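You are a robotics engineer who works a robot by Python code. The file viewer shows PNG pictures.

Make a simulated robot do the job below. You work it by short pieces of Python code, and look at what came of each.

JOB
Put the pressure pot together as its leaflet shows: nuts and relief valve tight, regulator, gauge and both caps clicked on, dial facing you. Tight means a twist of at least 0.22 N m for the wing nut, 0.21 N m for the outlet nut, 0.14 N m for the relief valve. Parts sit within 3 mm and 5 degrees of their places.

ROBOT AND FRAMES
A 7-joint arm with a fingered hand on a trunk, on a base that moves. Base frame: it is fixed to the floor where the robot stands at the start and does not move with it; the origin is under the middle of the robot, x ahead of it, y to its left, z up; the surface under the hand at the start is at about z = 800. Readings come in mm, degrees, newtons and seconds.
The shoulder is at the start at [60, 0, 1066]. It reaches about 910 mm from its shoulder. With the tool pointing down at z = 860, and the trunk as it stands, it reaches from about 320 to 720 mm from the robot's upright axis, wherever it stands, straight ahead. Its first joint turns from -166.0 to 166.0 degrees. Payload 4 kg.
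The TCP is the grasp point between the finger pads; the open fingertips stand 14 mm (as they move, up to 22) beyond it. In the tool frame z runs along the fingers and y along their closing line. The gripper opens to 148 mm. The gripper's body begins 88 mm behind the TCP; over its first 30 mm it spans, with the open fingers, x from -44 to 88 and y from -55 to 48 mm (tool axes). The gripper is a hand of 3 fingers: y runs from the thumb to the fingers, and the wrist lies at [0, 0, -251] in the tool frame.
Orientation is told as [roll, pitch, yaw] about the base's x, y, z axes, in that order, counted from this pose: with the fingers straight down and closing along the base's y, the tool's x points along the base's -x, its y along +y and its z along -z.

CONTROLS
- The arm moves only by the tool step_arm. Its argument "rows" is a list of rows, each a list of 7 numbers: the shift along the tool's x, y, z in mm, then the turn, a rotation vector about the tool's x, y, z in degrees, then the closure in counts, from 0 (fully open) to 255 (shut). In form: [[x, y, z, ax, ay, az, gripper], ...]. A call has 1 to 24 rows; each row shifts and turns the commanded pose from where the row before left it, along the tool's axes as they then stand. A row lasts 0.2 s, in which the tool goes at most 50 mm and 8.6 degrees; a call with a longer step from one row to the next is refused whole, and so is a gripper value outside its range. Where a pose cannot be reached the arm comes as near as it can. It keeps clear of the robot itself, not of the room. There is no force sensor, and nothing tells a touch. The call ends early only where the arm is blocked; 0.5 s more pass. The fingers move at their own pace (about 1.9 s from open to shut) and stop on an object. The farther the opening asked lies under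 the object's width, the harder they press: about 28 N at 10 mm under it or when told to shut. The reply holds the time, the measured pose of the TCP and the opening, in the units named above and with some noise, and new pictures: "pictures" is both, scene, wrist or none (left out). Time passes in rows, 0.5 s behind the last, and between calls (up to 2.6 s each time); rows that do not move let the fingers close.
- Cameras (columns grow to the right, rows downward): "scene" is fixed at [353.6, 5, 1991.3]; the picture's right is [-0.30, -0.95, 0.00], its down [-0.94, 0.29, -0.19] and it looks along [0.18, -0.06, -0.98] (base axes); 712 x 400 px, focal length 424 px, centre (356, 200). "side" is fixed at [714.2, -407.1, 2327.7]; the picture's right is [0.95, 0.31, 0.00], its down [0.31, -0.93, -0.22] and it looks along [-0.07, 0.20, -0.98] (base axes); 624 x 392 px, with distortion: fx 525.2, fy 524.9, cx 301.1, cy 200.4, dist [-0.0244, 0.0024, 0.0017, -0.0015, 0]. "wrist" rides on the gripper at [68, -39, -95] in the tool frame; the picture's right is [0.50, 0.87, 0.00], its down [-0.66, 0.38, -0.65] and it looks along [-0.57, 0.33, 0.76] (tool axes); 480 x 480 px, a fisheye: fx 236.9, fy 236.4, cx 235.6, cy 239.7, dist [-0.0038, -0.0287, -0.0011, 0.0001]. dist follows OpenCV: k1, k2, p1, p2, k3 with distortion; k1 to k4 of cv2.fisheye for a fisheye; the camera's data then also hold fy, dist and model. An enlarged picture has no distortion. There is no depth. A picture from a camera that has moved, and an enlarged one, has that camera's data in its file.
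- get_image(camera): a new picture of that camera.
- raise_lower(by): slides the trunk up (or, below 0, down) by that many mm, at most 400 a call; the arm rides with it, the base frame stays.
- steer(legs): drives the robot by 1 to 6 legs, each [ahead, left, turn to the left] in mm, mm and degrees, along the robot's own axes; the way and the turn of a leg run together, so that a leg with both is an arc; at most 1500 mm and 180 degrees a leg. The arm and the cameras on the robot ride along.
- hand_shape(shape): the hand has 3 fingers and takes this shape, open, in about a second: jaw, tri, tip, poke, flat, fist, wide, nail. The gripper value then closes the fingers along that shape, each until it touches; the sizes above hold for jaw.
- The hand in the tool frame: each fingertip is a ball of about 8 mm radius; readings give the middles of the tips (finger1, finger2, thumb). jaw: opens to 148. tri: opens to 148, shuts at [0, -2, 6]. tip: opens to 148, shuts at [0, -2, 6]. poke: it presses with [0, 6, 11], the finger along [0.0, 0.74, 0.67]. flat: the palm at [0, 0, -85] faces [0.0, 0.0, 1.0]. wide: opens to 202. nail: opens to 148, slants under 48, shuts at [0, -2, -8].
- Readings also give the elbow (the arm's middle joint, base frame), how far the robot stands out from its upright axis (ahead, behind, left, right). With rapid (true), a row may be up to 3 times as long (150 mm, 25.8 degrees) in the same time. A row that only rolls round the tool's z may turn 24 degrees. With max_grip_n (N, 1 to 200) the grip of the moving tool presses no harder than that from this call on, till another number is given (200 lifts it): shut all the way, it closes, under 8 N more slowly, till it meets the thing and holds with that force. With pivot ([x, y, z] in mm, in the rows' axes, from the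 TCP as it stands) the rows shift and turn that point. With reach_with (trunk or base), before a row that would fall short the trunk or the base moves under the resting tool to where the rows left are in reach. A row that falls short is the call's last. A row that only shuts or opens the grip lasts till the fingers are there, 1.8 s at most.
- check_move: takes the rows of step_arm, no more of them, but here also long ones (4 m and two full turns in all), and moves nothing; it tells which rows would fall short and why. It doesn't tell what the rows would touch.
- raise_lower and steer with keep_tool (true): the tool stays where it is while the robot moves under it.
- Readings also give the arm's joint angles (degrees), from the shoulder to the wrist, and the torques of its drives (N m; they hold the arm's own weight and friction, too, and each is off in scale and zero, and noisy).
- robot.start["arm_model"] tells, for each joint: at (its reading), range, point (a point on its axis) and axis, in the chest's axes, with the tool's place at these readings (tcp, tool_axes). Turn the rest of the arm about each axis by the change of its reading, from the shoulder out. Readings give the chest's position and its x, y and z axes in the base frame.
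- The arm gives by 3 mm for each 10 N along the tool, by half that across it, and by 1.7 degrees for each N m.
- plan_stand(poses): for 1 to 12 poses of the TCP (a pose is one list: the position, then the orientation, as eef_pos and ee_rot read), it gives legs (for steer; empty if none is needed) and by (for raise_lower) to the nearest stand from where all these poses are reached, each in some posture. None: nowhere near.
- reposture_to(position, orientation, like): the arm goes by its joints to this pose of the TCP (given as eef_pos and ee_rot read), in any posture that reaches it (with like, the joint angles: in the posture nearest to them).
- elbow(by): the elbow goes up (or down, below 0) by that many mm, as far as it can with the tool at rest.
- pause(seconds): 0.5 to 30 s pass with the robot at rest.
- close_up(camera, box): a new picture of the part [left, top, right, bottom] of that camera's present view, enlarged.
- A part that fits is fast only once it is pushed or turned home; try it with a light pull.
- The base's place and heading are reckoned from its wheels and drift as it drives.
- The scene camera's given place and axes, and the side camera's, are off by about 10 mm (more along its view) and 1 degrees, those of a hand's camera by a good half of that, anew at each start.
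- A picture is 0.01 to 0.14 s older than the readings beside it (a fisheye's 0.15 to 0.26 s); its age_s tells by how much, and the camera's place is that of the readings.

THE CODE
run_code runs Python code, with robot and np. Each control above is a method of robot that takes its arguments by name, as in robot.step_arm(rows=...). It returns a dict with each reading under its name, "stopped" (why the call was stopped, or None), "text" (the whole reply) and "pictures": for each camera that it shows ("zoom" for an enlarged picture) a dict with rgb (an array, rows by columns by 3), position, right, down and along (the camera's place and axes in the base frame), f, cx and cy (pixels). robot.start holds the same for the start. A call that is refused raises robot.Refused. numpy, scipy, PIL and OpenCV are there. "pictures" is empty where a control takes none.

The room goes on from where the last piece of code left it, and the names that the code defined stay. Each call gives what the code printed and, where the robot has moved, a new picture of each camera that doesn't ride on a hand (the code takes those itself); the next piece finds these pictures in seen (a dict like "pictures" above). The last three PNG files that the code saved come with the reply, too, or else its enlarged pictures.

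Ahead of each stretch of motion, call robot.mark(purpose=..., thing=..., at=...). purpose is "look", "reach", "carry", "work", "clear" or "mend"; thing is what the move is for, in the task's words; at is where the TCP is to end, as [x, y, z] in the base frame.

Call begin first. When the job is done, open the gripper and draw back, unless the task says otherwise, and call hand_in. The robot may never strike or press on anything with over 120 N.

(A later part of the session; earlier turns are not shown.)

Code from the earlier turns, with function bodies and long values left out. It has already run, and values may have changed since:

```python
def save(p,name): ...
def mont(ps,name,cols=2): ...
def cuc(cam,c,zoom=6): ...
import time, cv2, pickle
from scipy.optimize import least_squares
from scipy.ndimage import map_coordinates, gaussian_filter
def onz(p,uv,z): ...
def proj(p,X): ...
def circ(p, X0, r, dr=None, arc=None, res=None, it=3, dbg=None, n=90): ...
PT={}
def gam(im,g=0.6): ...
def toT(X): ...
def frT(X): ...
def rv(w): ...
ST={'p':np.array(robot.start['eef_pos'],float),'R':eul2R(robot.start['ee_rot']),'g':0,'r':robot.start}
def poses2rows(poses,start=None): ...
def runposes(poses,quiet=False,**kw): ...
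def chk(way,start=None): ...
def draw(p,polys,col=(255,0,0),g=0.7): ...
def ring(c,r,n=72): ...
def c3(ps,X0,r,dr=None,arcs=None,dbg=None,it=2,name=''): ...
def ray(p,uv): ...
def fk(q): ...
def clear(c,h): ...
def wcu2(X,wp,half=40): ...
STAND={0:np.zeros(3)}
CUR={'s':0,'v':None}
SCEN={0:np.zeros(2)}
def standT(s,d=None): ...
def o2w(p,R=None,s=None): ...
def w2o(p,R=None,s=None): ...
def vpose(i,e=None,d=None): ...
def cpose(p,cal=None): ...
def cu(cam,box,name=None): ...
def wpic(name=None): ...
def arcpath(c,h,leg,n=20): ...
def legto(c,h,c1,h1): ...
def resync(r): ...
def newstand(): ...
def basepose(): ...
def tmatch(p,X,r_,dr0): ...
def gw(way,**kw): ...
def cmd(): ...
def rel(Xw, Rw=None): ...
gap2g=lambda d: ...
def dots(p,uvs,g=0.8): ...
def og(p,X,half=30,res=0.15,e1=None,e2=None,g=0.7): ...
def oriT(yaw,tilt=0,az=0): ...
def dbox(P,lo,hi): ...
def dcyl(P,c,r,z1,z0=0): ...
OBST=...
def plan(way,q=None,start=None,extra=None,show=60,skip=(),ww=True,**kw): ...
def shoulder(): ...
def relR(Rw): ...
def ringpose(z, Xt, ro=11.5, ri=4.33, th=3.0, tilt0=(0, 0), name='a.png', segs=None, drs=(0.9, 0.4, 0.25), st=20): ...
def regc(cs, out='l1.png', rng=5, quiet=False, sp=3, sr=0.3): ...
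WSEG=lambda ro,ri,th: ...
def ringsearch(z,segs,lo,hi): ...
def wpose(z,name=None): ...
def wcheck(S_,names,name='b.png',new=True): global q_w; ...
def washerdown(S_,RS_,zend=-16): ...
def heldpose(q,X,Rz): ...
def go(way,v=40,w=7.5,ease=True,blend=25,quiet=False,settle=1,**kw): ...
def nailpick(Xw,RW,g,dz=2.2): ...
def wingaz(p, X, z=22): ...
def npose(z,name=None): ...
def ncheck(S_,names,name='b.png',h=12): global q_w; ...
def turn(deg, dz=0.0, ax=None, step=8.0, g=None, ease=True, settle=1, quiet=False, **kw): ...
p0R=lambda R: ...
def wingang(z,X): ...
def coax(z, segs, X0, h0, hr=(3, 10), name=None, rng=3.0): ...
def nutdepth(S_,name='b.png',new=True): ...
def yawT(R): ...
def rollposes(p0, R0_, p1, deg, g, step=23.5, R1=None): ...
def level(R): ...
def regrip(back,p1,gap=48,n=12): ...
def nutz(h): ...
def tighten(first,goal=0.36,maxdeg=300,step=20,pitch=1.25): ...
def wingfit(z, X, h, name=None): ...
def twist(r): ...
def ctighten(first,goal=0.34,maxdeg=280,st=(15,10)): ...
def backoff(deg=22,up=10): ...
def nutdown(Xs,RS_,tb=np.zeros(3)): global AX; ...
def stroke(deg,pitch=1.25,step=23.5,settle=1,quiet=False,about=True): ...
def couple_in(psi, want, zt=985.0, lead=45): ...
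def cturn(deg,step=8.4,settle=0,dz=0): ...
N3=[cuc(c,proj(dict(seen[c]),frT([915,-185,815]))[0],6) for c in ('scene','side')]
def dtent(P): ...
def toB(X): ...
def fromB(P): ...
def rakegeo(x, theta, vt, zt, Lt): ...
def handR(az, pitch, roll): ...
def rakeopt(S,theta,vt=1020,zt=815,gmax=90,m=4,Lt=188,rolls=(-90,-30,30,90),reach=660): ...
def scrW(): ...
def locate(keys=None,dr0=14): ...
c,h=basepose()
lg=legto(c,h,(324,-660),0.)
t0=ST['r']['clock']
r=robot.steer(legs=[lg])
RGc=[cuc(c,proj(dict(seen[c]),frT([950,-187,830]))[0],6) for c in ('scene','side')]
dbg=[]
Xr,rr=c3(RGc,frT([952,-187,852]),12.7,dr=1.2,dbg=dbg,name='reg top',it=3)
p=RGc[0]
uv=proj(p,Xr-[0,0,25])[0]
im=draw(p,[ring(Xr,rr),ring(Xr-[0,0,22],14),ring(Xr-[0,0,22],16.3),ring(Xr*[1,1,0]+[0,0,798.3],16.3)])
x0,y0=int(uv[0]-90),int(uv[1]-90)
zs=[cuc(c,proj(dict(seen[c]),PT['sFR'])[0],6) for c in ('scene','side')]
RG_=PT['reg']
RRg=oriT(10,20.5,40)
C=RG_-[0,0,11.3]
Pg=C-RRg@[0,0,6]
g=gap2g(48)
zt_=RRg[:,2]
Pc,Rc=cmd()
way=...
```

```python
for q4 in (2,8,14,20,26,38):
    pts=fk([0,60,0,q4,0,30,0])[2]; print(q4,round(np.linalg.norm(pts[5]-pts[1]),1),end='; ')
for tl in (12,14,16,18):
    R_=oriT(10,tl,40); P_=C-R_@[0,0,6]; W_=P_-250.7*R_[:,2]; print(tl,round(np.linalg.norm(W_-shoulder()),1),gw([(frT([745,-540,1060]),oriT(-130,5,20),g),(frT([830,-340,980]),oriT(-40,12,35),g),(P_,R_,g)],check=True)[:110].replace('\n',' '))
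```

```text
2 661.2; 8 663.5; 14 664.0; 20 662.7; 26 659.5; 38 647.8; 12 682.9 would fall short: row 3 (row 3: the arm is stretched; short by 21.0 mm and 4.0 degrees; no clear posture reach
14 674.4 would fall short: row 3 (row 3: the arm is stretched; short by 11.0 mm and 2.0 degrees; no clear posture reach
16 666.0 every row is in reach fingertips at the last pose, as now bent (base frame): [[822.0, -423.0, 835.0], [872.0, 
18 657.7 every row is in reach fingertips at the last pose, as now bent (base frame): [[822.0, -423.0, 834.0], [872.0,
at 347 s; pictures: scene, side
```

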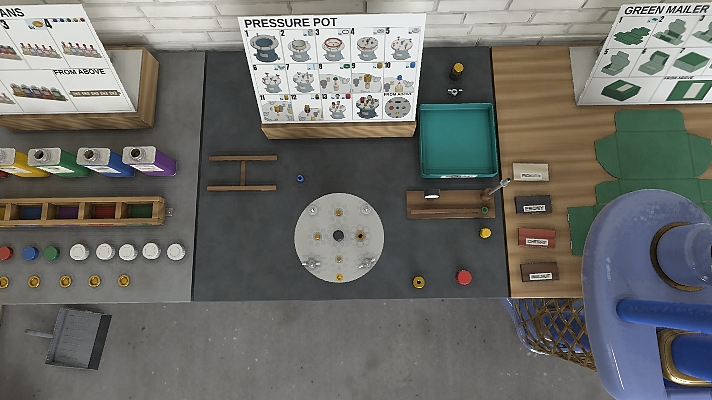

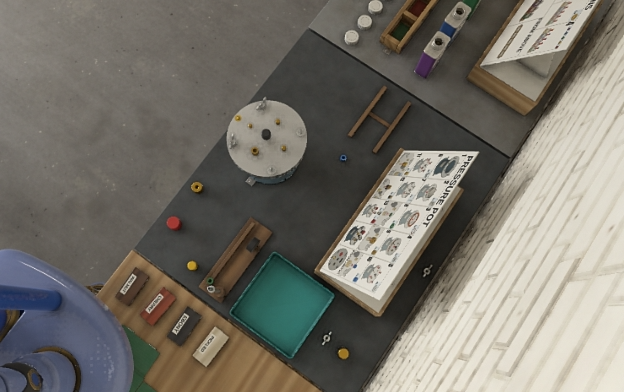

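```python
import inspect
print({k:np.round(toT(v),1).tolist() for k,v in PT.items()})
print(OBST)
```

```text
{'h1': [497.6, 465.7, 806.3], 'h2': [494.0, 332.9, 806.4], 'h3': [364.7, 469.4, 806.4], 'h4': [361.1, 336.5, 806.3], 'hk': [527.3, 398.5, 806.3], 'w1': [530.9, -53.5, 815.3], 'w2': [533.1, -99.3, 815.3], 'w3': [565.5, -154.2, 807.3], 'w4': [530.8, -197.6, 815.3], 'gr': [530.7, -245.6, 817.4], 'on': [333.4, -51.1, 826.4], 'n1': [719.3, 133.9, 810.1], 'n2': [666.4, 293.3, 810.5], 'n3': [891.7, -182.6, 810.2], 'tube': [573.5, -253.4, 1003.0], 'bore': [447.1, 156.5, 951.8], 'scr0': [131.0, 3.7, 899.2], 'scr1': [119.3, 60.1, 899.2], 'scr2': [99.7, -44.4, 899.2], 'scr3': [70.8, 91.2, 899.2], 'gask': [653.5, 446.3, 815.3], 'port': [430.8, 453.2, 824.2], 'flange': [447.1, 156.5, 948.8], 'knob': [429.1, 400.8, 845.3], 'f1': [339.9, 204.2, 1252.6], 'f2': [440.6, 305.3, 1252.4], 'th': [476.8, 167.7, 1253.0], 'liner': [828.2, 486.8, 941.6], 'lt6': [444.7, 156.4, 1146.1], 'lb6': [444.0, 156.0, 1007.1], 'sBL': [513.6, 223.0, 985.5], 'sBR': [513.5, 90.0, 985.5], 'sFL': [380.7, 223.1, 985.5], 'sFR': [380.6, 90.1, 985.5], 'key': [349.1, 156.6, 968.4], 'P': [446.1, 104.7, 979.8], 'R': [446.5, 208.8, 978.8], 'G': [504.5, 156.7, 978.8], 'V': [391.5, 156.8, 974.3], 'K': [446.5, 156.8, 998.3], 'Y': [348.5, 157.8, 961.3], 'bc': [632.0, 276.7, 816.4], 'reg': [950.1, -189.1, 850.3]}
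{'table': <function <lambda> at 0x7f8603df9260>, 'wall': <function <lambda> at 0x7f8603ffe3e0>, 'box': <function <lambda> at 0x7f8603ffe520>, 'tent': <function dtent at 0x7f8603f422a0>, 'pot': <function dlid at 0x7f8603ffe0c0>, 'cans': <function <lambda> at 0x7f8603ffeb60>, 'lbox': <function <lambda> at 0x7f8603ffe700>, 'tray': <function <lambda> at 0x7f8603f43c40>, 'tube': <function <lambda> at 0x7f8604055da0>, 'gauge': <function dgauge at 0x7f8603ffd4e0>, 'stand': <function <lambda> at 0x7f8604054a40>, 'studs': <function <lambda> at 0x7f8603ffe480>, 'holder': <function <lambda> at 0x7f8603ffeac0>, 'mailer': <function <lambda> at 0x7f8603df91c0>, 'reg': <function <lambda> at 0x7f8603f43380>}
at 347 s; pictures: none, as the robot has not moved
```

```python
a=robot.get_image(camera='scene')['pictures']['scene']; b=robot.get_image(camera='side')['pictures']['side']; c=robot.get_image(camera='wrist')['pictures']['wrist']
from PIL import Image
Image.fromarray(a['rgb']).resize((1424,800)).save('a.png'); Image.fromarray(b['rgb']).resize((1248,784)).save('b.png'); Image.fromarray(c['rgb']).resize((960,960)).save('c.png')
```

```text
at 347 s; pictures: a.png, b.png, c.png
```

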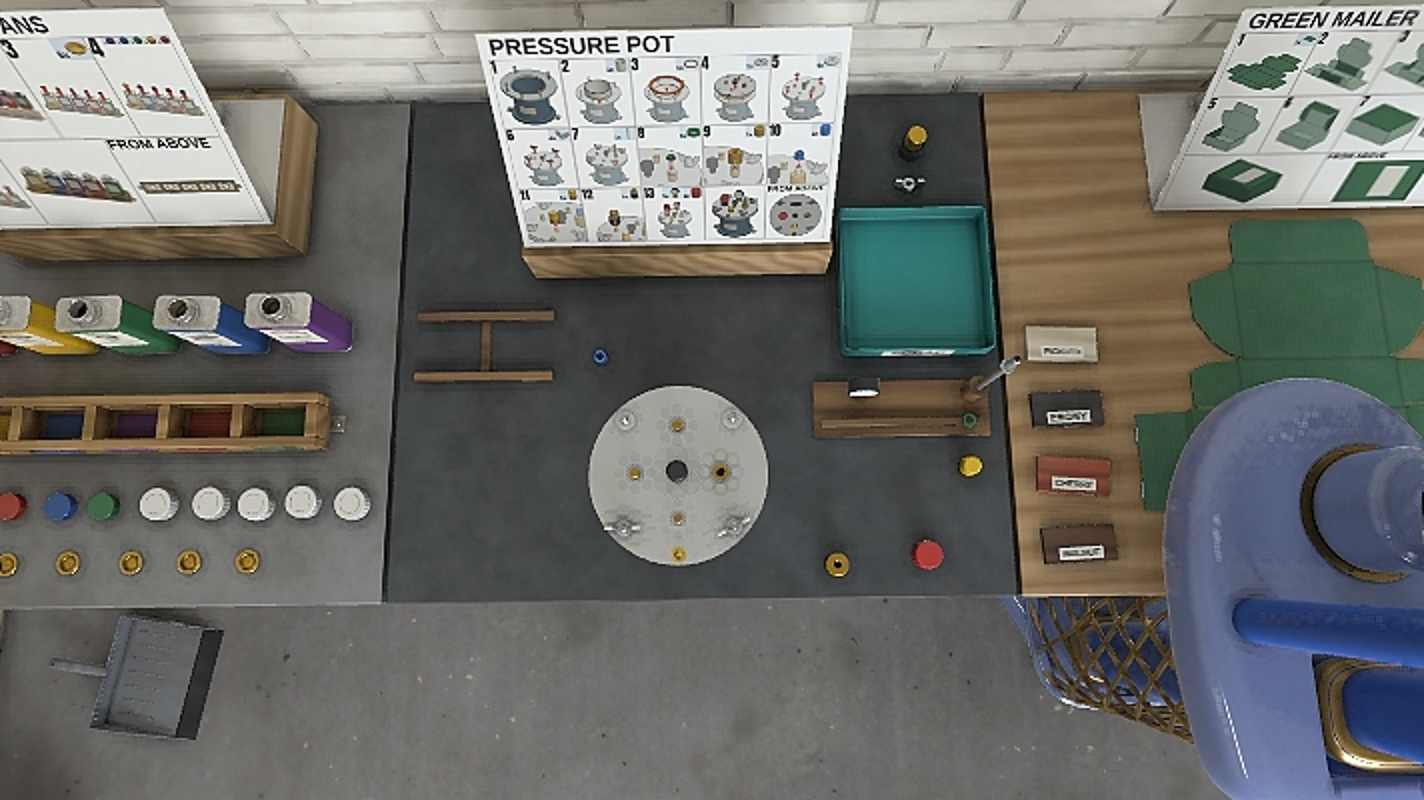

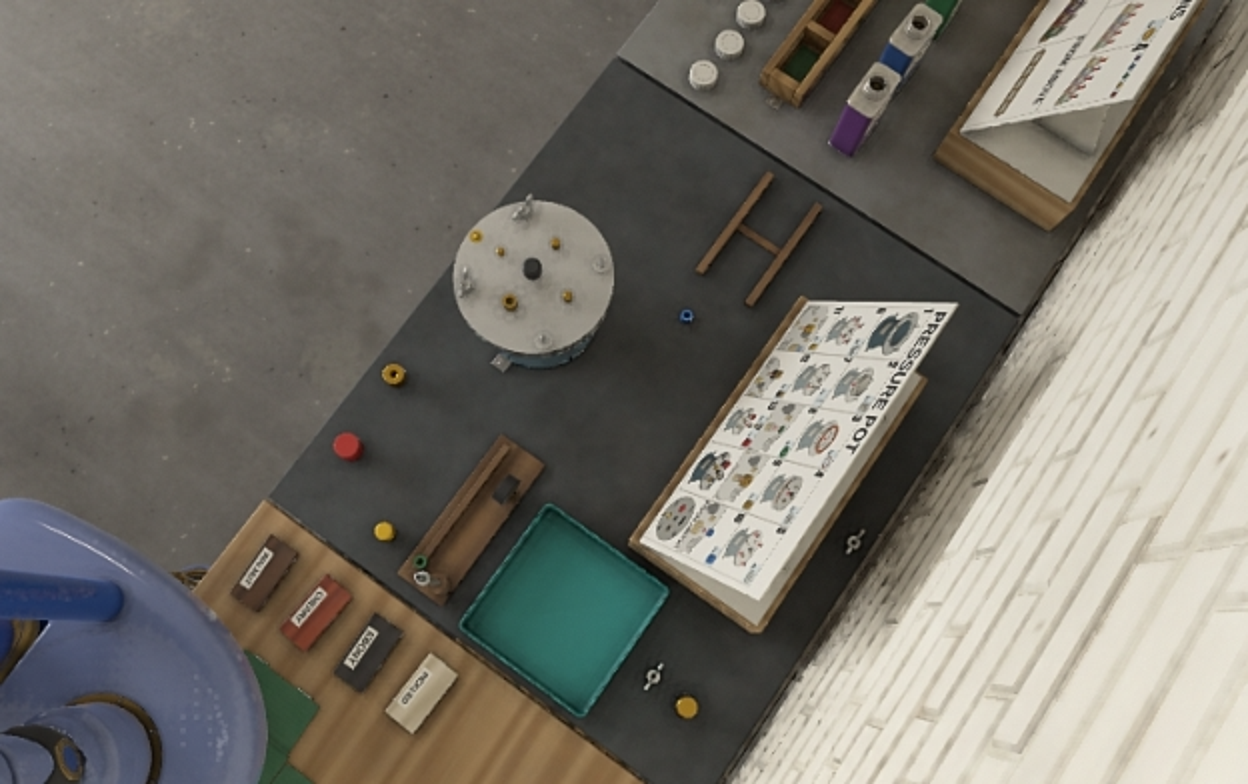

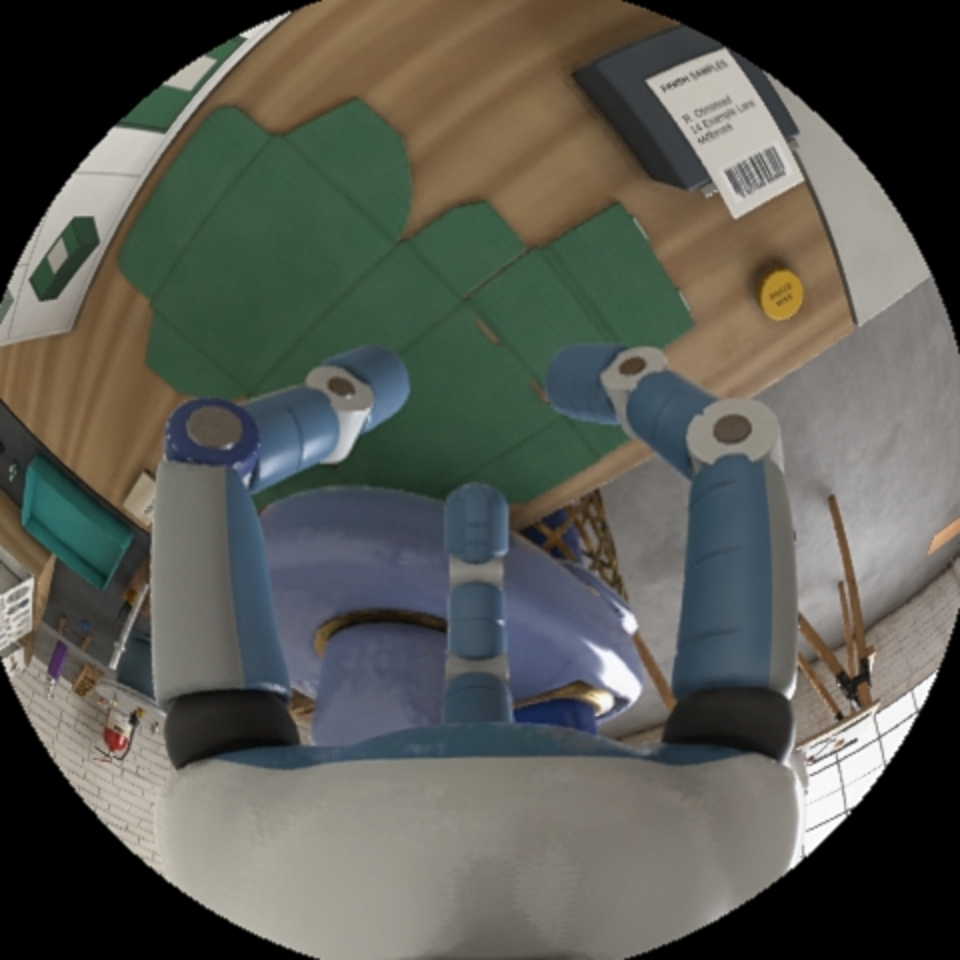

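```python
print(toT(cmd()[0]),yawT(ST['R']),ST['g'],toT(shoulder()))
Rr=oriT(10,18.5,40); Ctop=PT['reg']; Cg=Ctop-[0,0,11.3]; Pg=Cg-Rr@[0,0,6]
print(toT(Pg),np.linalg.norm(Pg-251*Rr[:,2]-shoulder()), toT(Rr[:,2]))
y0=yawT(ST['R'])-360
Pa=Pg-Rr[:,2]*55
way=[(frT([720,-780,1075]),oriT(y0+75),gap2g(46)),(frT([745,-540,1060]),oriT(y0+160,5,40),gap2g(48)),(frT([830,-340,980]),oriT(y0+235,14,40),gap2g(50)),(Pa,Rr,gap2g(52))]
ps,Q=plan(way,v=45,w=16,show=80)
rows=np.array(poses2rows(ps)); print(np.linalg.norm(rows[:,:3],axis=1).round(),np.linalg.norm(rows[:,3:6],axis=1).round())
print(Q.round())
print(robot.check_move(rows=poses2rows(ps)[:24])['text'])
```

```text
[ 578.66 -908.97 1077.2 ] 109.5249908892823 179.18918918918916 [ 386.   -658.   1150.77]
[ 948.64 -190.32  844.69] 655.5287493472711 [ 0.24  0.2  -0.95]
rows 21 q end [-31.  70.  22.  47. -27.  48. -49.] qmin [-31.  -1. -19.  47. -27.  36. -49.] qmax [ 30.  70.  22. 127.   1.  55. 104.] {'table': (79.5, 'f1tip', 20), 'wall': (78.9, 'f2link', 20), 'tray': (74.0, 'f1tip', 19), 'mailer': (36.2, 'f2link', 11), 'reg': (56.0, 'thtip', 20)}
[19. 40. 40. 40. 40. 40. 44. 44. 44. 44. 43. 44. 44. 44. 44. 44. 44. 44. 44. 44. 21.] [ 8. 16. 16. 16. 16. 16. 15. 15. 15. 15. 15. 14. 14. 14. 14. 14.  7.  6.  6.  6.  3.]
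[[ 30.  -1. -19. 127.  -0.  54. 104.]
 [ 26.  -0. -16. 126.   0.  54.  95.]
 [ 22.   1. -13. 125.   0.  54.  87.]
 [ 18.   2. -10. 123.   1.  54.  77.]
 [ 15.   5.  -7. 121.   1.  55.  68.]
 [ 12.   5.  -4. 121.   1.  54.  59.]
 [  8.   3.  -1. 123.   1.  52.  51.]
 [  4.   3.   3. 124.   1.  50.  42.]
 [  1.   4.   6. 124.   1.  49.  34.]
 [ -3.   6.  10. 122.   1.  48.  25.]
 [ -6.   9.  13. 120.  -0.  47.  17.]
 [ -9.  13.  15. 117.  -4.  43.  10.]
 [-12.  18.  17. 114.  -8.  40.   3.]
 [-15.  24.  19. 109. -12.  38.  -5.]
 [-17.  29.  20. 104. -16.  37. -14.]
 [-18.  35.  22.  98. -20.  36. -23.]
 [-22.  42.  21.  90. -22.  37. -27.]
 [-24.  49.  21.  81. -24.  39. -32.]
 [-27.  56.  21.  70. -26.  41. -38.]
 [-29.  65.  22.  56. -27.  45. -45.]
 [-31.  70.  22.  47. -27.  48. -49.]]
every row is in reach
fingertips at the last pose, as now bent (base frame): [[806.0, -430.0, 886.0], [855.0, -436.0, 901.0], [827.0, -477.0, 887.0]]
at 347 s; pictures: scene, side
```

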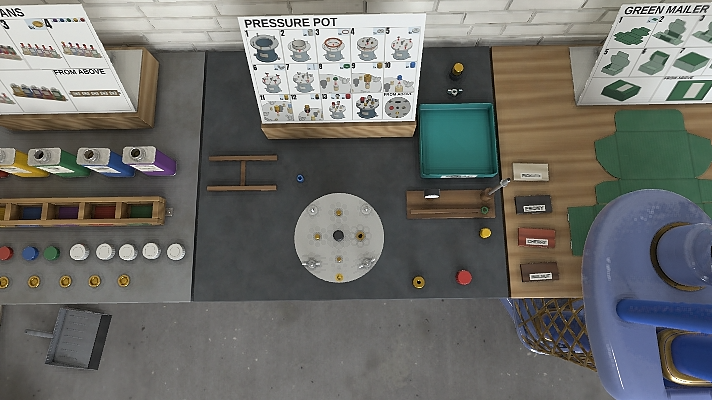

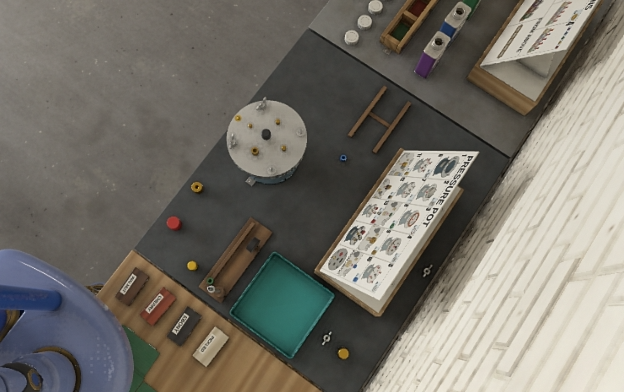

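```python
robot.mark(purpose='reach',thing='regulator',at=[float(x) for x in w2o(Pg)])
way=[(frT([715,-780,1075]),oriT(y0+75),gap2g(46)),(frT([730,-530,1060]),oriT(y0+160,5,40),gap2g(48)),(frT([825,-335,980]),oriT(y0+235,14,40),gap2g(50)),(Pa,Rr,gap2g(52))]
r=gw(way,v=45,w=16,rapid=True)
w=wpic(); Image.fromarray(draw(w,[ring(PT['reg'],14),ring(PT['n3'],9)],g=0.8)).resize((960,960)).save('c.png')
```

```text
t 352.5 pos [827.6, -449.8, 896.7] rot [9.4, -16.0, -7.0] err [-1.29 -1.51 -0.15] [-0.1  -0.04  0.03] gap 50.5 q [-28.6, 71.1, 29.0, 46.8, -34.5, 49.5, -46.4] tau [-0.12, -17.65, 2.89, -6.96, -0.09, -0.29, -0.04] chest [116.4, -722.1, 1150.9]
at 352 s; pictures: scene, side, c.png
```

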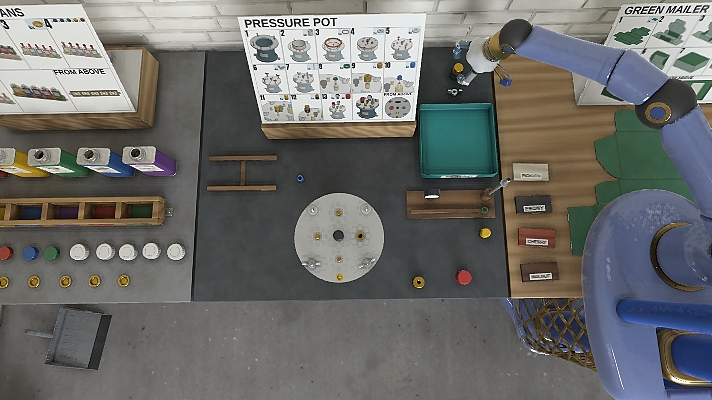

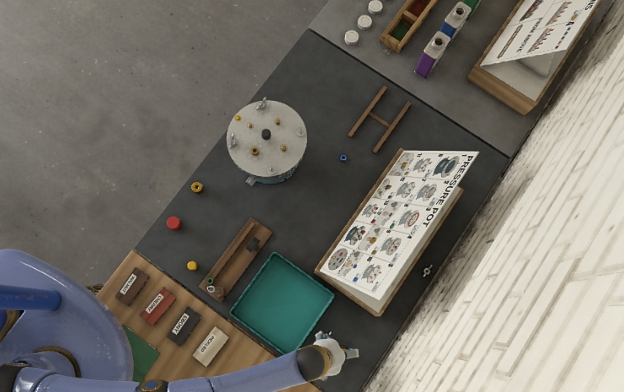

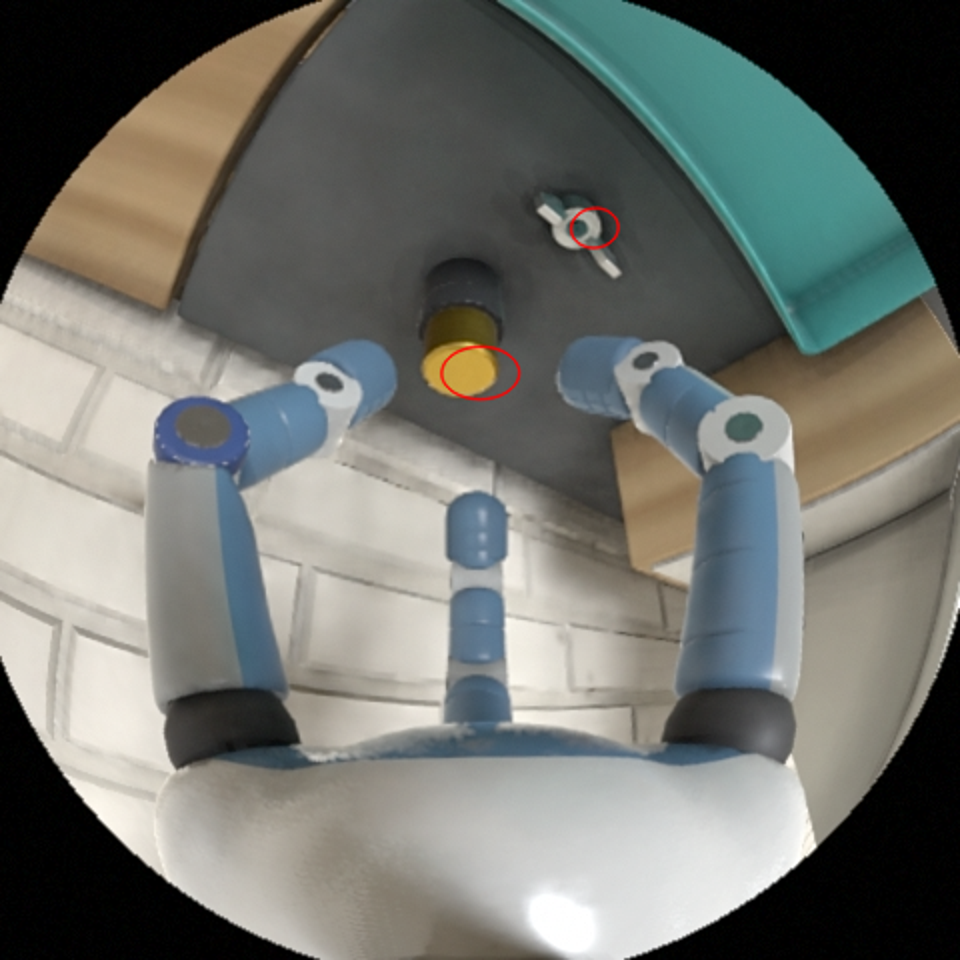

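```python
w=CUR['w']; zr=cu('wrist',[190,120,270,200+0]); zr=cu('wrist',[185,118,277,210]); zn=cu('wrist',[250,78,326,154])
Xr=tmatch(zr,PT['reg'],14,12); dbg=[]; cr,rr,e=circ(zr,Xr,14,dr=1.0,dbg=dbg); print(toT(cr),toT(cr-PT['reg']),rr,e)
Xn=tmatch(zn,PT['n3'],4.3,12); cn,rn,e=circ(zn,Xn,4.3,dr=0.8,dbg=dbg); print(toT(cn),toT(cn-PT['n3']),rn,e)
mont([cv2.resize(draw(zr,[ring(cr,14),ring(cr-[0,0,22],14),ring(cr-[0,0,22],16.5),ring(cr-[0,0,52],16.5)]),(800,800)),cv2.resize(draw(zn,[ring(cn,4.3),ring(cn,9),ring(cn-[0,0,12],9)]),(800,800))],'a.png')
mont(dbg,'b.png')
zc=cu('wrist',[200,160,400,360]); Image.fromarray(zc['rgb']).resize((1000,1000)).save('c.png')
```

```text
[ 953.48 -195.16  850.3 ] [ 3.38 -6.06  0.  ] 13.791363599687605 0.04883051366891386
[ 896.73 -186.61  810.18] [ 5.01 -3.97  0.  ] 4.365589755287541 0.006055463695114816
at 352 s; pictures: a.png, b.png, c.png
```

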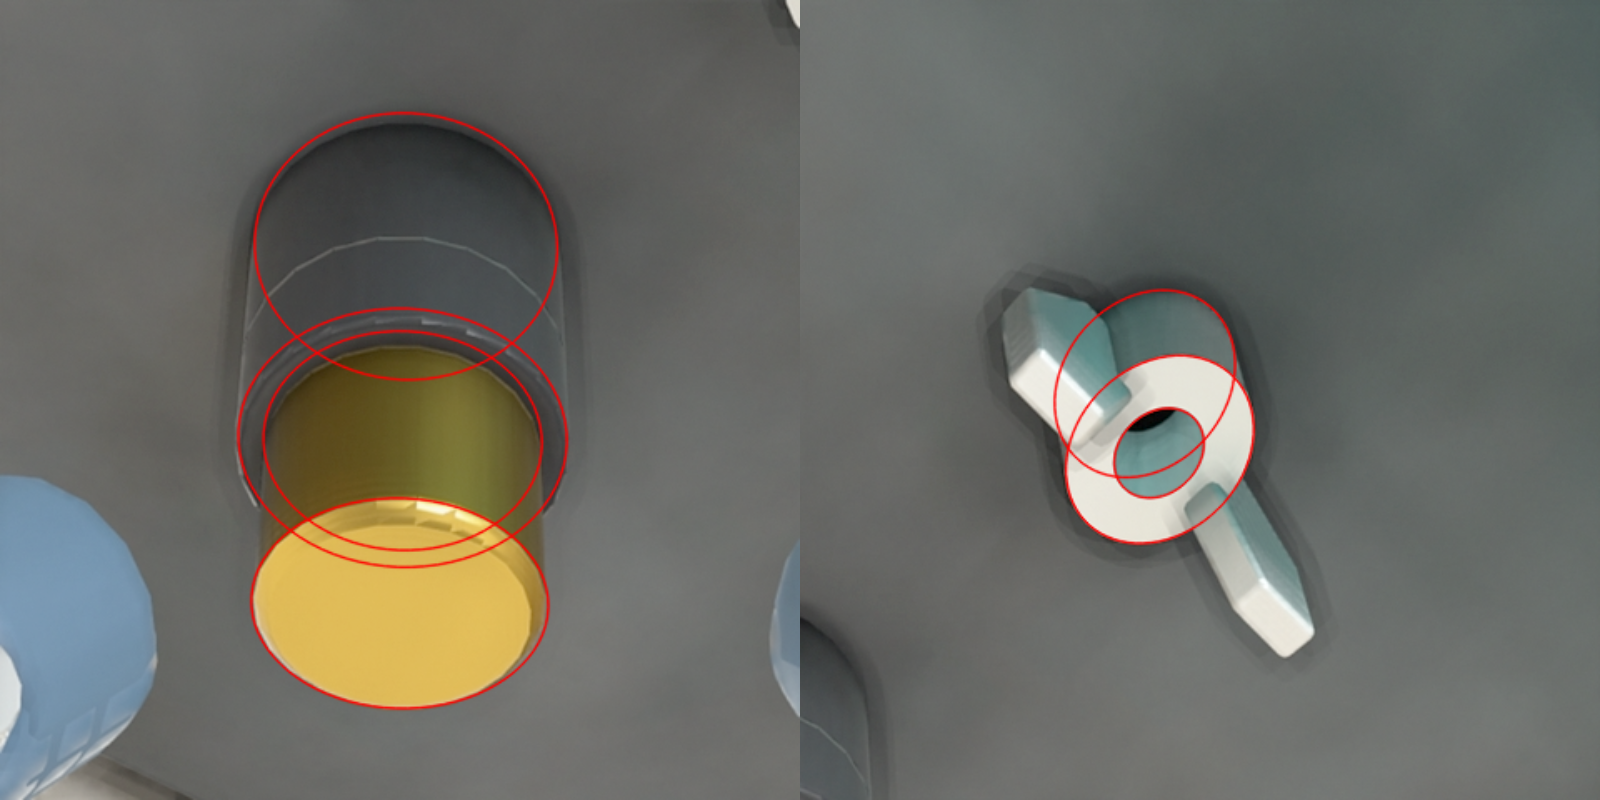

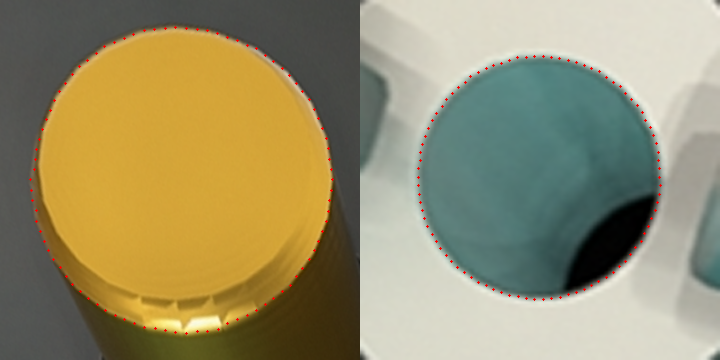

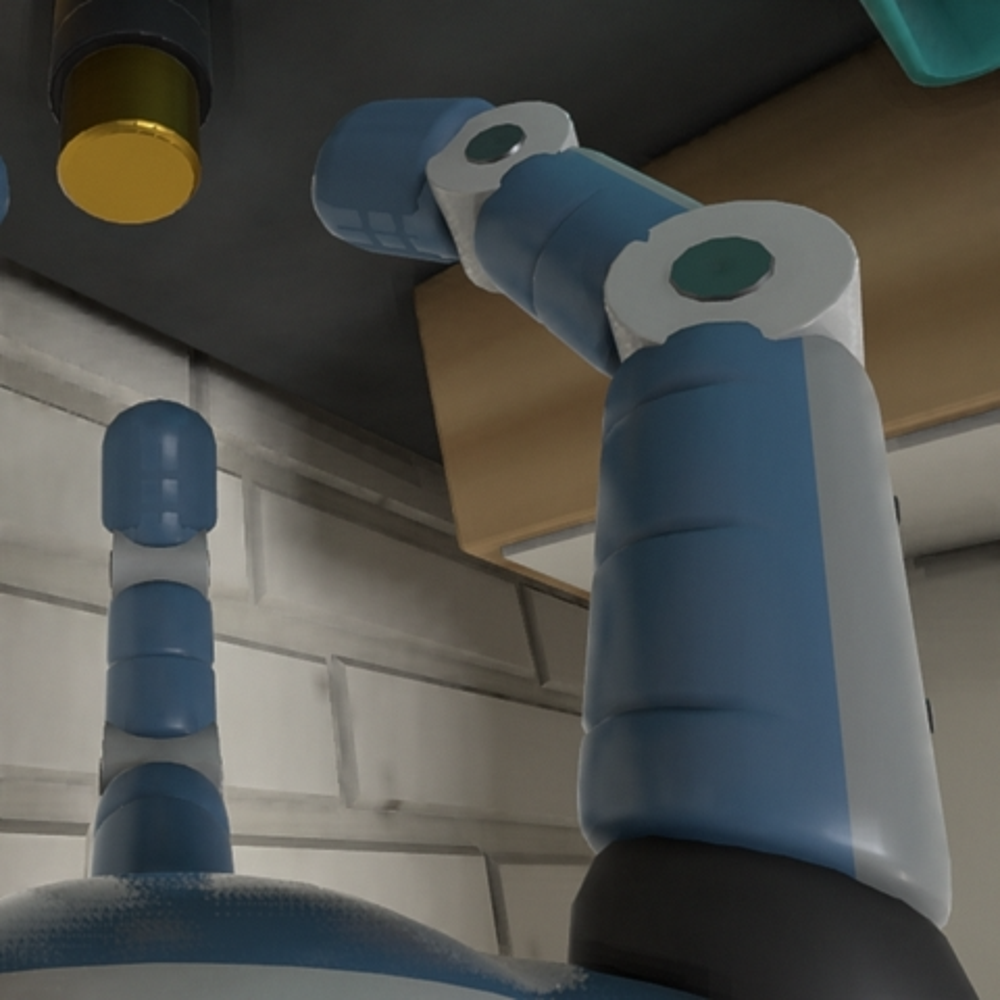

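```python
s=CUR['s']; print(STAND[s],SCEN[s])
a_=w2o(cn); d0=STAND[s].copy()
f=lambda d:np.concatenate([(standT(s,d)[0]@a_+standT(s,d)[1]-PT['n3'])[:2]/1.0,(d[:2]-d0[:2])/1.5,[(d[2]-d0[2])/0.6]])
STAND[s]=least_squares(f,d0).x; print(STAND[s],basepose(),toT(o2w(a_)))
def profile_fit(z,X0,circles,name=None,rng=3):
    # circles: list of (r0,z0,a0,a1,free r,free z); upright coaxial; edge points fitted
    o,Rc=cpose(z); f=gaussian_filter(np.asarray(z['rgb']).astype(float),(1.,1.,0)); C=[list(c) for c in circles]; X=np.array(X0,float)
    for dr in (1.0,0.6,0.4):
        a0=np.arctan2(*(o-X)[1::-1]); ob=[];uvs=[]
        for r_,zz,b0,b1,fr,fz in C:
            t=a0+np.radians(np.linspace(b0,b1,max(10,int((b1-b0)/5)))); U=np.stack([np.cos(t),np.sin(t),0*t],1); s_=np.linspace(-dr,dr,41)
            G=np.array([X[0],X[1],zz])+U[:,None]*(r_+s_)[None,:,None]; uv=proj(z,G.reshape(-1,3)).reshape(len(t),41,2)
            Pp=np.stack([map_coordinates(f[...,j],[uv[...,1],uv[...,0]],order=1,mode='nearest') for j in range(3)],-1); g=np.linalg.norm(np.gradient(gaussian_filter(Pp,(0,1.5,0)),axis=1),axis=2)
            u=uv[np.arange(len(t)),g.argmax(1)]; uvs.append(u); ob.append(np.array([ray(z,x)[1] for x in u]))
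        def res(q):
            out=[]
            for i,(D,c) in enumerate(zip(ob,circles)):
                r_,zz=q[2+2*i:4+2*i]; Y=o+D*((zz-o[2])/D[:,2])[:,None]; out+=list((np.linalg.norm(Y[:,:2]-q[:2],axis=1)-r_)/0.1)+[(r_-c[0])/c[4],(zz-c[1])/c[5]]
            return np.array(out)
        s_=least_squares(res,np.concatenate([X[:2]]+[c[:2] for c in C]),loss='soft_l1'); X[:2]=s_.x[:2]
        for i,c in enumerate(C): c[0],c[1]=s_.x[2+2*i:4+2*i]
    if name: Image.fromarray(cv2.resize(dots(z,uvs),(900,900),interpolation=cv2.INTER_CUBIC)).save(name)
    return X,[(round(c[0],2),round(c[1],2)) for c in C]
cr,_,_=circ(zr,tmatch(zr,PT['reg'],14,12),14,dr=1.0)
X,C=profile_fit(zr,cr,[(16,798.2,-65,65,2,0.02),(14,830.5,-60,60,0.5,3),(14,850,-70,70,0.5,3),(12.5,851.5,110,250,1,3),(16.5,817,-60,60,1,3)],'a.png'); print(toT(X),C,toT(cr))
```

```text
[ 0.49 -2.03 -1.29] [ 118.  -722.6]
[-0.44 -2.18 -0.83] (array([ 322.82, -658.62]), np.float64(0.5138655001999664)) [ 892.09 -182.45  810.18]
[ 950.46 -189.23  850.3 ] [(np.float64(17.36), np.float64(798.2)), (np.float64(13.64), np.float64(827.31)), (np.float64(13.95), np.float64(848.22)), (np.float64(12.73), np.float64(849.67)), (np.float64(16.65), np.float64(815.13))] [ 948.91 -190.55  850.3 ]
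at 352 s; pictures: a.png
```

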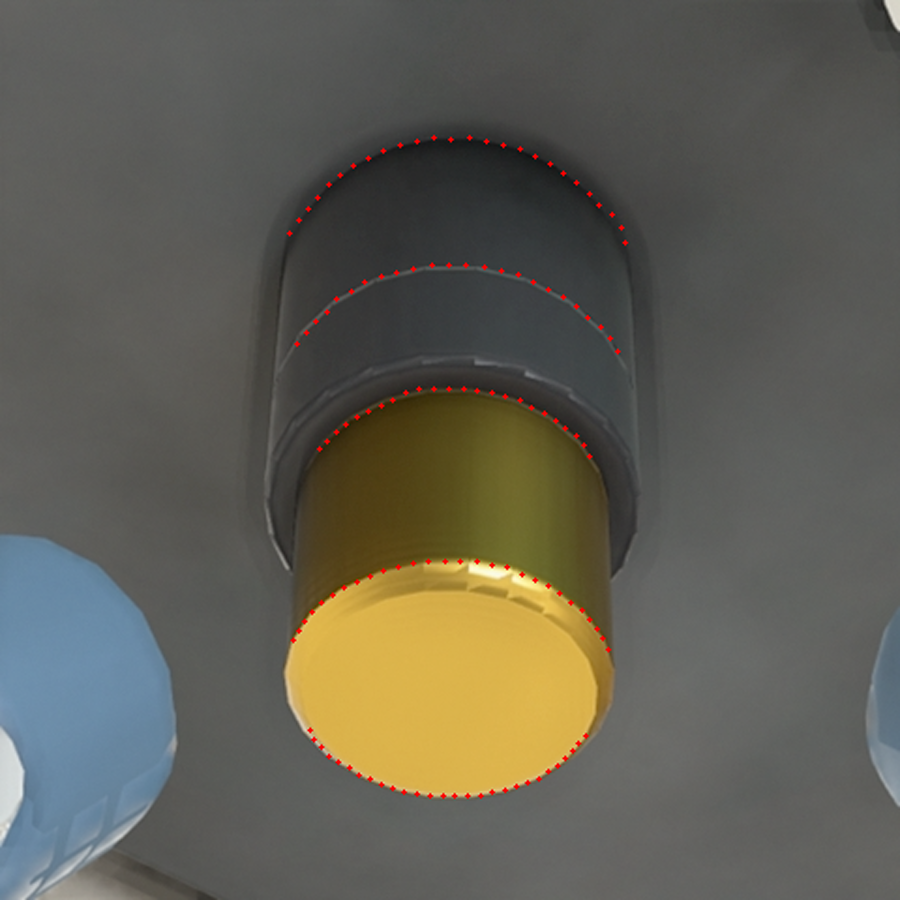

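```python
sc=zc['rgb'].shape[0]/1000
for n,uv in dict(boxbot=(415,287),e1=(0,258),e2=(193,352),e3=(440,462),bx2=(650,163),bx3=(880,38)).items(): print(n,toT(onz(zc,np.array(uv)*sc,798.2)).round(1))
Xb=onz(zc,np.array((415,287))*sc,798.2); o,d=ray(zc,np.array((462,550))*sc); t=((Xb-o)[:2]@d[:2])/(d[:2]@d[:2]); print('box top corner',toT(o+t*d))
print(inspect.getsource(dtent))
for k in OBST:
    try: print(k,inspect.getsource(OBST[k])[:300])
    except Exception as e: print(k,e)
print(toT(cpose(zc)[0]))
```

```text
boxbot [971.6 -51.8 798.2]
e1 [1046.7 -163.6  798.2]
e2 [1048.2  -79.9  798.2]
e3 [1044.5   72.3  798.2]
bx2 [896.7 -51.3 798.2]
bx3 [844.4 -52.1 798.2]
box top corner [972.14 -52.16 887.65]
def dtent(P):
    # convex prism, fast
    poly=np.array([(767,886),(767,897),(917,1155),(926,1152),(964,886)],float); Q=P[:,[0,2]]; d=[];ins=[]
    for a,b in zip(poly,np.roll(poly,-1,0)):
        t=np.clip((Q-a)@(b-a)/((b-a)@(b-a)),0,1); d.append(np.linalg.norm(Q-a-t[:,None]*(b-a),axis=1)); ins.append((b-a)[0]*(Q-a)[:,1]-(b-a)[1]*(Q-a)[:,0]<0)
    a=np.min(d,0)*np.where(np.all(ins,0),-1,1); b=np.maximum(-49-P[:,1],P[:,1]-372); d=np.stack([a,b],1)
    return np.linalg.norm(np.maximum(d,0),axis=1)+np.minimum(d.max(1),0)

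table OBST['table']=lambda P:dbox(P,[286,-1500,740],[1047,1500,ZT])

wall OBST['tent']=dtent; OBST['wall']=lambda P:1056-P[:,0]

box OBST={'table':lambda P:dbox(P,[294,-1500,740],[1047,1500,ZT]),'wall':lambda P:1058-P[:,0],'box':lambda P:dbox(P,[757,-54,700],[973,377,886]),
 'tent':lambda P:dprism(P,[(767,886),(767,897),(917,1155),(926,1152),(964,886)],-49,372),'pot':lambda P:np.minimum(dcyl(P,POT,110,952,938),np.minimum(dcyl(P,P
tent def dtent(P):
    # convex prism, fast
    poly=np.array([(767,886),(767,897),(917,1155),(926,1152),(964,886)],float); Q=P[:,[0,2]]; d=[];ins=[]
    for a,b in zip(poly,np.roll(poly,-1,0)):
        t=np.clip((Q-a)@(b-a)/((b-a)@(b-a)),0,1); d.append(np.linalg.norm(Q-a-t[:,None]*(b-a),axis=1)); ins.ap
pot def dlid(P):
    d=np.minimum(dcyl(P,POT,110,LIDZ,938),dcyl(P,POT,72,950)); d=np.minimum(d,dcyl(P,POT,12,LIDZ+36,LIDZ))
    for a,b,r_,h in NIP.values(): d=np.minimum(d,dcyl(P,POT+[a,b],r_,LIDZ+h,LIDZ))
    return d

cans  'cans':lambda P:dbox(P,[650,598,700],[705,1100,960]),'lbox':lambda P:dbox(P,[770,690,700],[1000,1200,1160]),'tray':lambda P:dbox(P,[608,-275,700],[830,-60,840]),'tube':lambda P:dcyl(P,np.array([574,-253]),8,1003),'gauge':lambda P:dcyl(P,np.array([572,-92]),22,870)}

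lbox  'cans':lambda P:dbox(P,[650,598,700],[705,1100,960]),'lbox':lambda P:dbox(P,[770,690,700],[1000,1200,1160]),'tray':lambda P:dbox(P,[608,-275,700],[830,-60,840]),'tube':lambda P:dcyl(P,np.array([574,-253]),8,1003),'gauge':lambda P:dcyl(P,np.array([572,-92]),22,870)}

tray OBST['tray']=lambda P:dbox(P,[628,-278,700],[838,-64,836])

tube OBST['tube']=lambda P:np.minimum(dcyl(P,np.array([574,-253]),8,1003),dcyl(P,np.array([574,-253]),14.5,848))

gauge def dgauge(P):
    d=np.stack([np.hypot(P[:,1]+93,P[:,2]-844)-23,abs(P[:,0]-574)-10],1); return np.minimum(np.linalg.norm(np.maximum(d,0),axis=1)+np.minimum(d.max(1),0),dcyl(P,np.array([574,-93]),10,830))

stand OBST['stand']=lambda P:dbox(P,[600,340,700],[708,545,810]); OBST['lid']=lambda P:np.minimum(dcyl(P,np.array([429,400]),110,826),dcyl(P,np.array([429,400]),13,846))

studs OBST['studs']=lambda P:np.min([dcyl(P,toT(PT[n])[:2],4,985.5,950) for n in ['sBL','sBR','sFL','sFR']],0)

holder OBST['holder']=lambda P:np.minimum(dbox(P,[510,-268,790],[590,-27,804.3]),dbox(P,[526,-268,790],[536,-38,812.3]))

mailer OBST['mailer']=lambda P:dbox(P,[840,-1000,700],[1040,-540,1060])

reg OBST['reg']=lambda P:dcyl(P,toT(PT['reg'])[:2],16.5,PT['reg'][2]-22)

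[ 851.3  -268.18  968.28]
at 352 s; pictures: none, as the robot has not moved
```

```python
PT['reg']=frT([950.3,-189.3,849.8]); Cg=PT['reg']-[0,0,11.0]; Rr=oriT(10,18,40); Pg=Cg-Rr@[0,0,6]
print(np.linalg.norm(Pg-251*Rr[:,2]-shoulder()))
p1=rel(Pg); R1=relR(Rr); print(p1,w2o(Pg))
way=[(rel(Pg-Rr[:,2]*22+[0,0,0]),R1,gap2g(50),14),(p1,R1,gap2g(48),9)]
print(chk(way)); plan(way,ww=False,show=40)
r=go(way,v=14,blend=4,settle=1); print(r['fingertips'])
w=wpic(); zr=wcu2(Cg,w,70); Image.fromarray(draw(zr,[ring(PT['reg']-[0,0,1.5],14),ring(PT['reg']-[0,0,22],16.5)],g=0.8)).resize((900,900)).save('c.png')
```

```text
660.1330291077571
[ 849.42 -445.52  844.65] [ 848.13 -447.02  844.51]
every row is in reach
fingertips at the last pose, as now bent (base frame): [[823.0, -424.0, 833.0], [879.0, -432.0, 849.0], [847.0, -478.0, 834.0]]
rows 6 q end [-34.  86.  26.  22. -29.  56. -55.] qmin [-34.  73.  26.  22. -34.  50. -55.] qmax [-29.  86.  28.  44. -29.  56. -48.] {'table': (27.7, 'thtip', 5), 'reg': (6.8, 'thtip', 5)}
t 354.1 pos [849.5, -444.4, 843.7] rot [9.5, -15.3, -7.5] err [ 0.08  1.12 -0.95] [0.19 0.15 0.05] gap 47.4 q [-32.9, 85.2, 29.9, 24.9, -33.2, 55.3, -53.1] tau [0.47, -19.07, 1.58, -6.4, -0.15, -0.42, 0.0] chest [116.5, -722.0, 1150.9]  
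[[28.1, 15.6, 5.8], [-27.3, 16.2, 6.3], [0.0, -32.4, 5.8]]
at 354 s; pictures: scene, side, c.png
```

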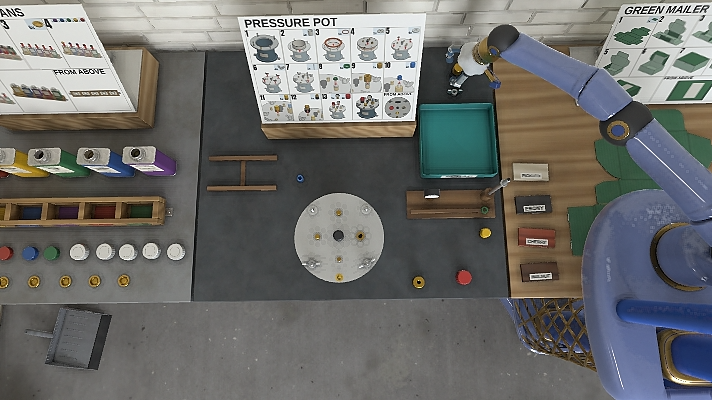

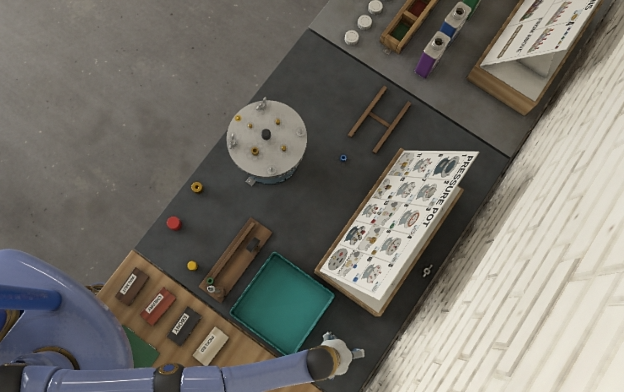

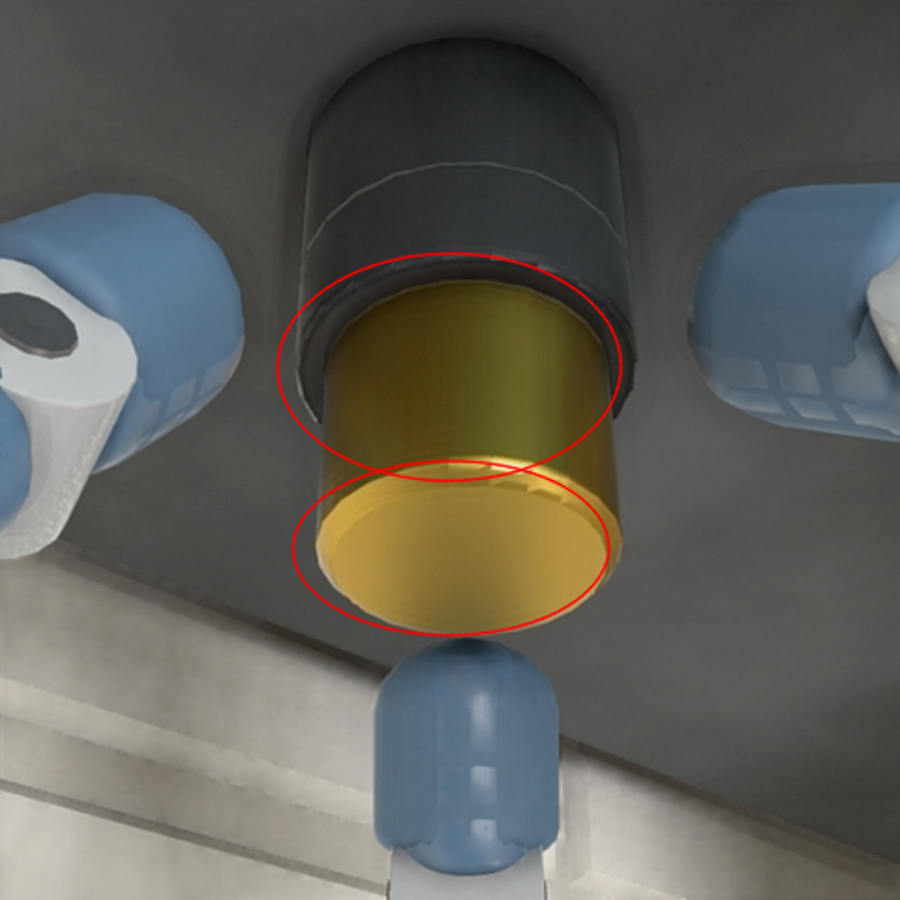

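```python
r=runposes([(ST['p'].copy(),ST['R'].copy(),255)],max_grip_n=12); print(r['fingertips'])
STG_reg=frT([435,-135,798.2])
robot.mark(purpose='carry',thing='regulator',at=[float(x) for x in w2o(STG_reg+[0,0,47])])
p,R=cmd()
r=gw([(p+[0,0,14]-frT([2,2,0]),R,255,12),(p+[0,0,55]-frT([25,10,0]),R,255,25)],v=20,blend=5); print(r['fingertips'])
w=wpic(); P,R=vpose(CUR['v']); zr=wcu2(P+R@[0,0,12],w,70); Image.fromarray(gam(zr['rgb'],0.8)).resize((900,900)).save('c.png')
```

```text
t 355.4 pos [849.6, -444.8, 844.1] rot [9.5, -15.3, -7.5] err [ 0.18  0.72 -0.55] [0.19 0.15 0.05] gap 23.9 q [-32.9, 85.1, 29.9, 25.1, -33.2, 55.2, -53.0] tau [0.36, -18.42, 1.83, -6.52, -0.05, -0.42, -0.04] chest [116.4, -722.1, 1150.9]  
[[18.1, 11.6, 6.6], [-16.1, 9.5, 6.1], [0.1, -20.9, 5.9]]
t 357.2 pos [822.9, -448.3, 900.1] rot [9.5, -15.3, -7.6] err [ 0.27 -0.15  0.45] [ 0.19  0.15 -0.05] gap 24.4 q [-28.6, 69.6, 28.3, 49.1, -33.6, 49.0, -45.4] tau [0.12, -18.21, 3.02, -7.39, -0.09, -0.33, -0.03] chest [116.5, -722.1, 1150.9]  
[[18.5, 9.6, 6.2], [-14.8, 8.7, 4.4], [0.9, -20.6, 5.4]]
at 357 s; pictures: scene, side, c.png
```

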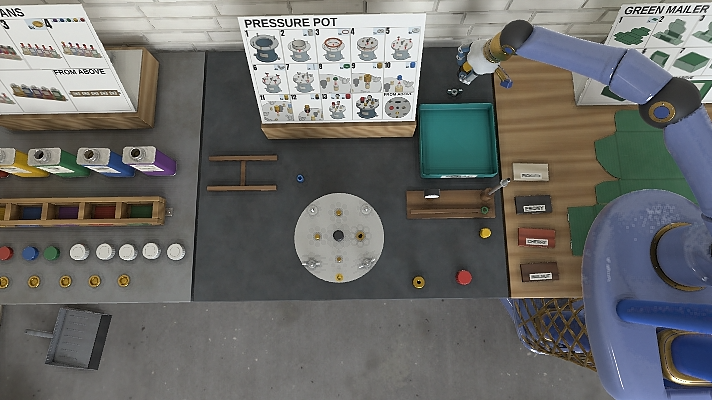

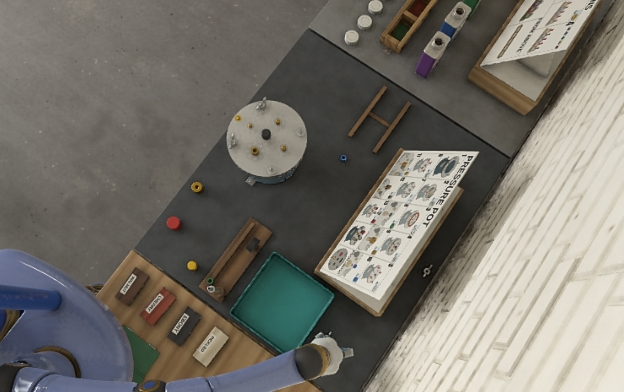

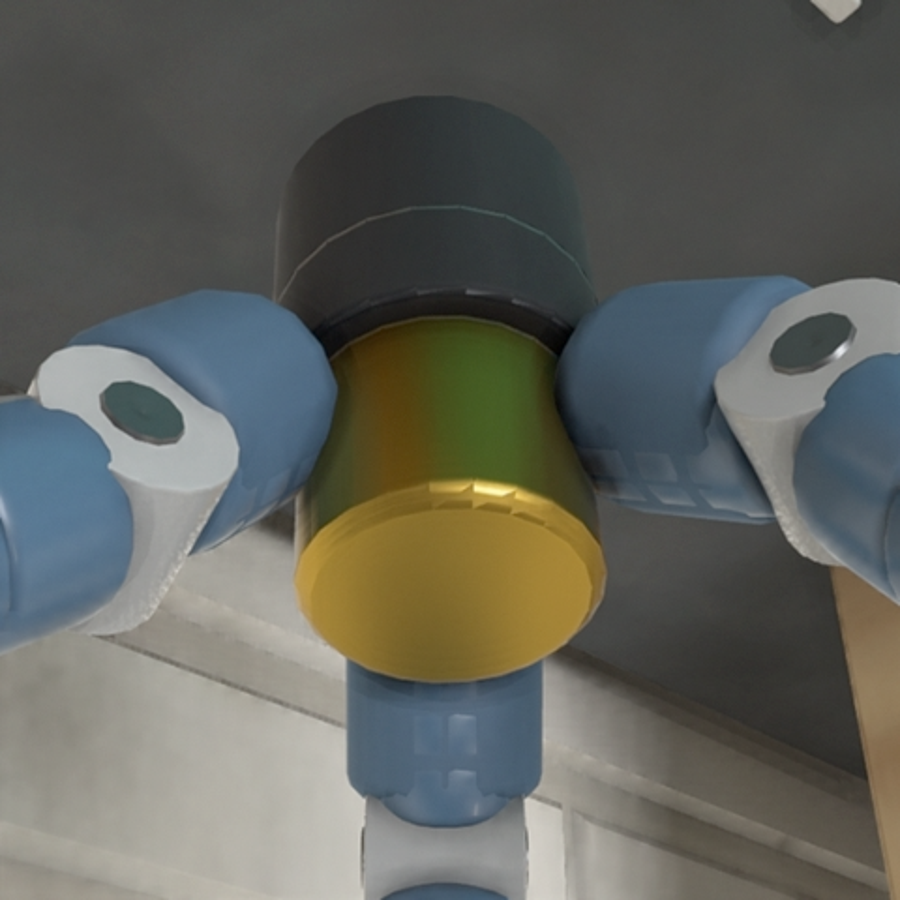

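```python
RSEG=[(12.7,0,110,250),(14,1.5,-70,70),(13.8,22.3,-40,40),(16.6,34.5,-55,55),(16.9,51.4,-60,60)]
def rpose(z,name=None,lo=[-8,-8,-12,-24,-24],hi=[8,8,2,24,24]):
    q0=ringsearch(z,RSEG,lo,hi); return ringpose(z,q0[:3],tilt0=q0[3:],name=name,drs=(0.6,0.35),segs=RSEG,st=200)
q_r=rpose(zr,'a.png'); P,R=vpose(CUR['v']); print('axis',toT((R@rv([q_r[3],q_r[4],0]))[:,2]),'top rel TCP',toT(R@q_r[:3]))
```

```text
ring in tool [  8.42  -5.36 -11.75 -13.95 -22.23] e 0.177
axis [ 0.52  0.46 -0.72] top rel TCP [-9.75 -8.78  8.1 ]
at 357 s; pictures: a.png
```

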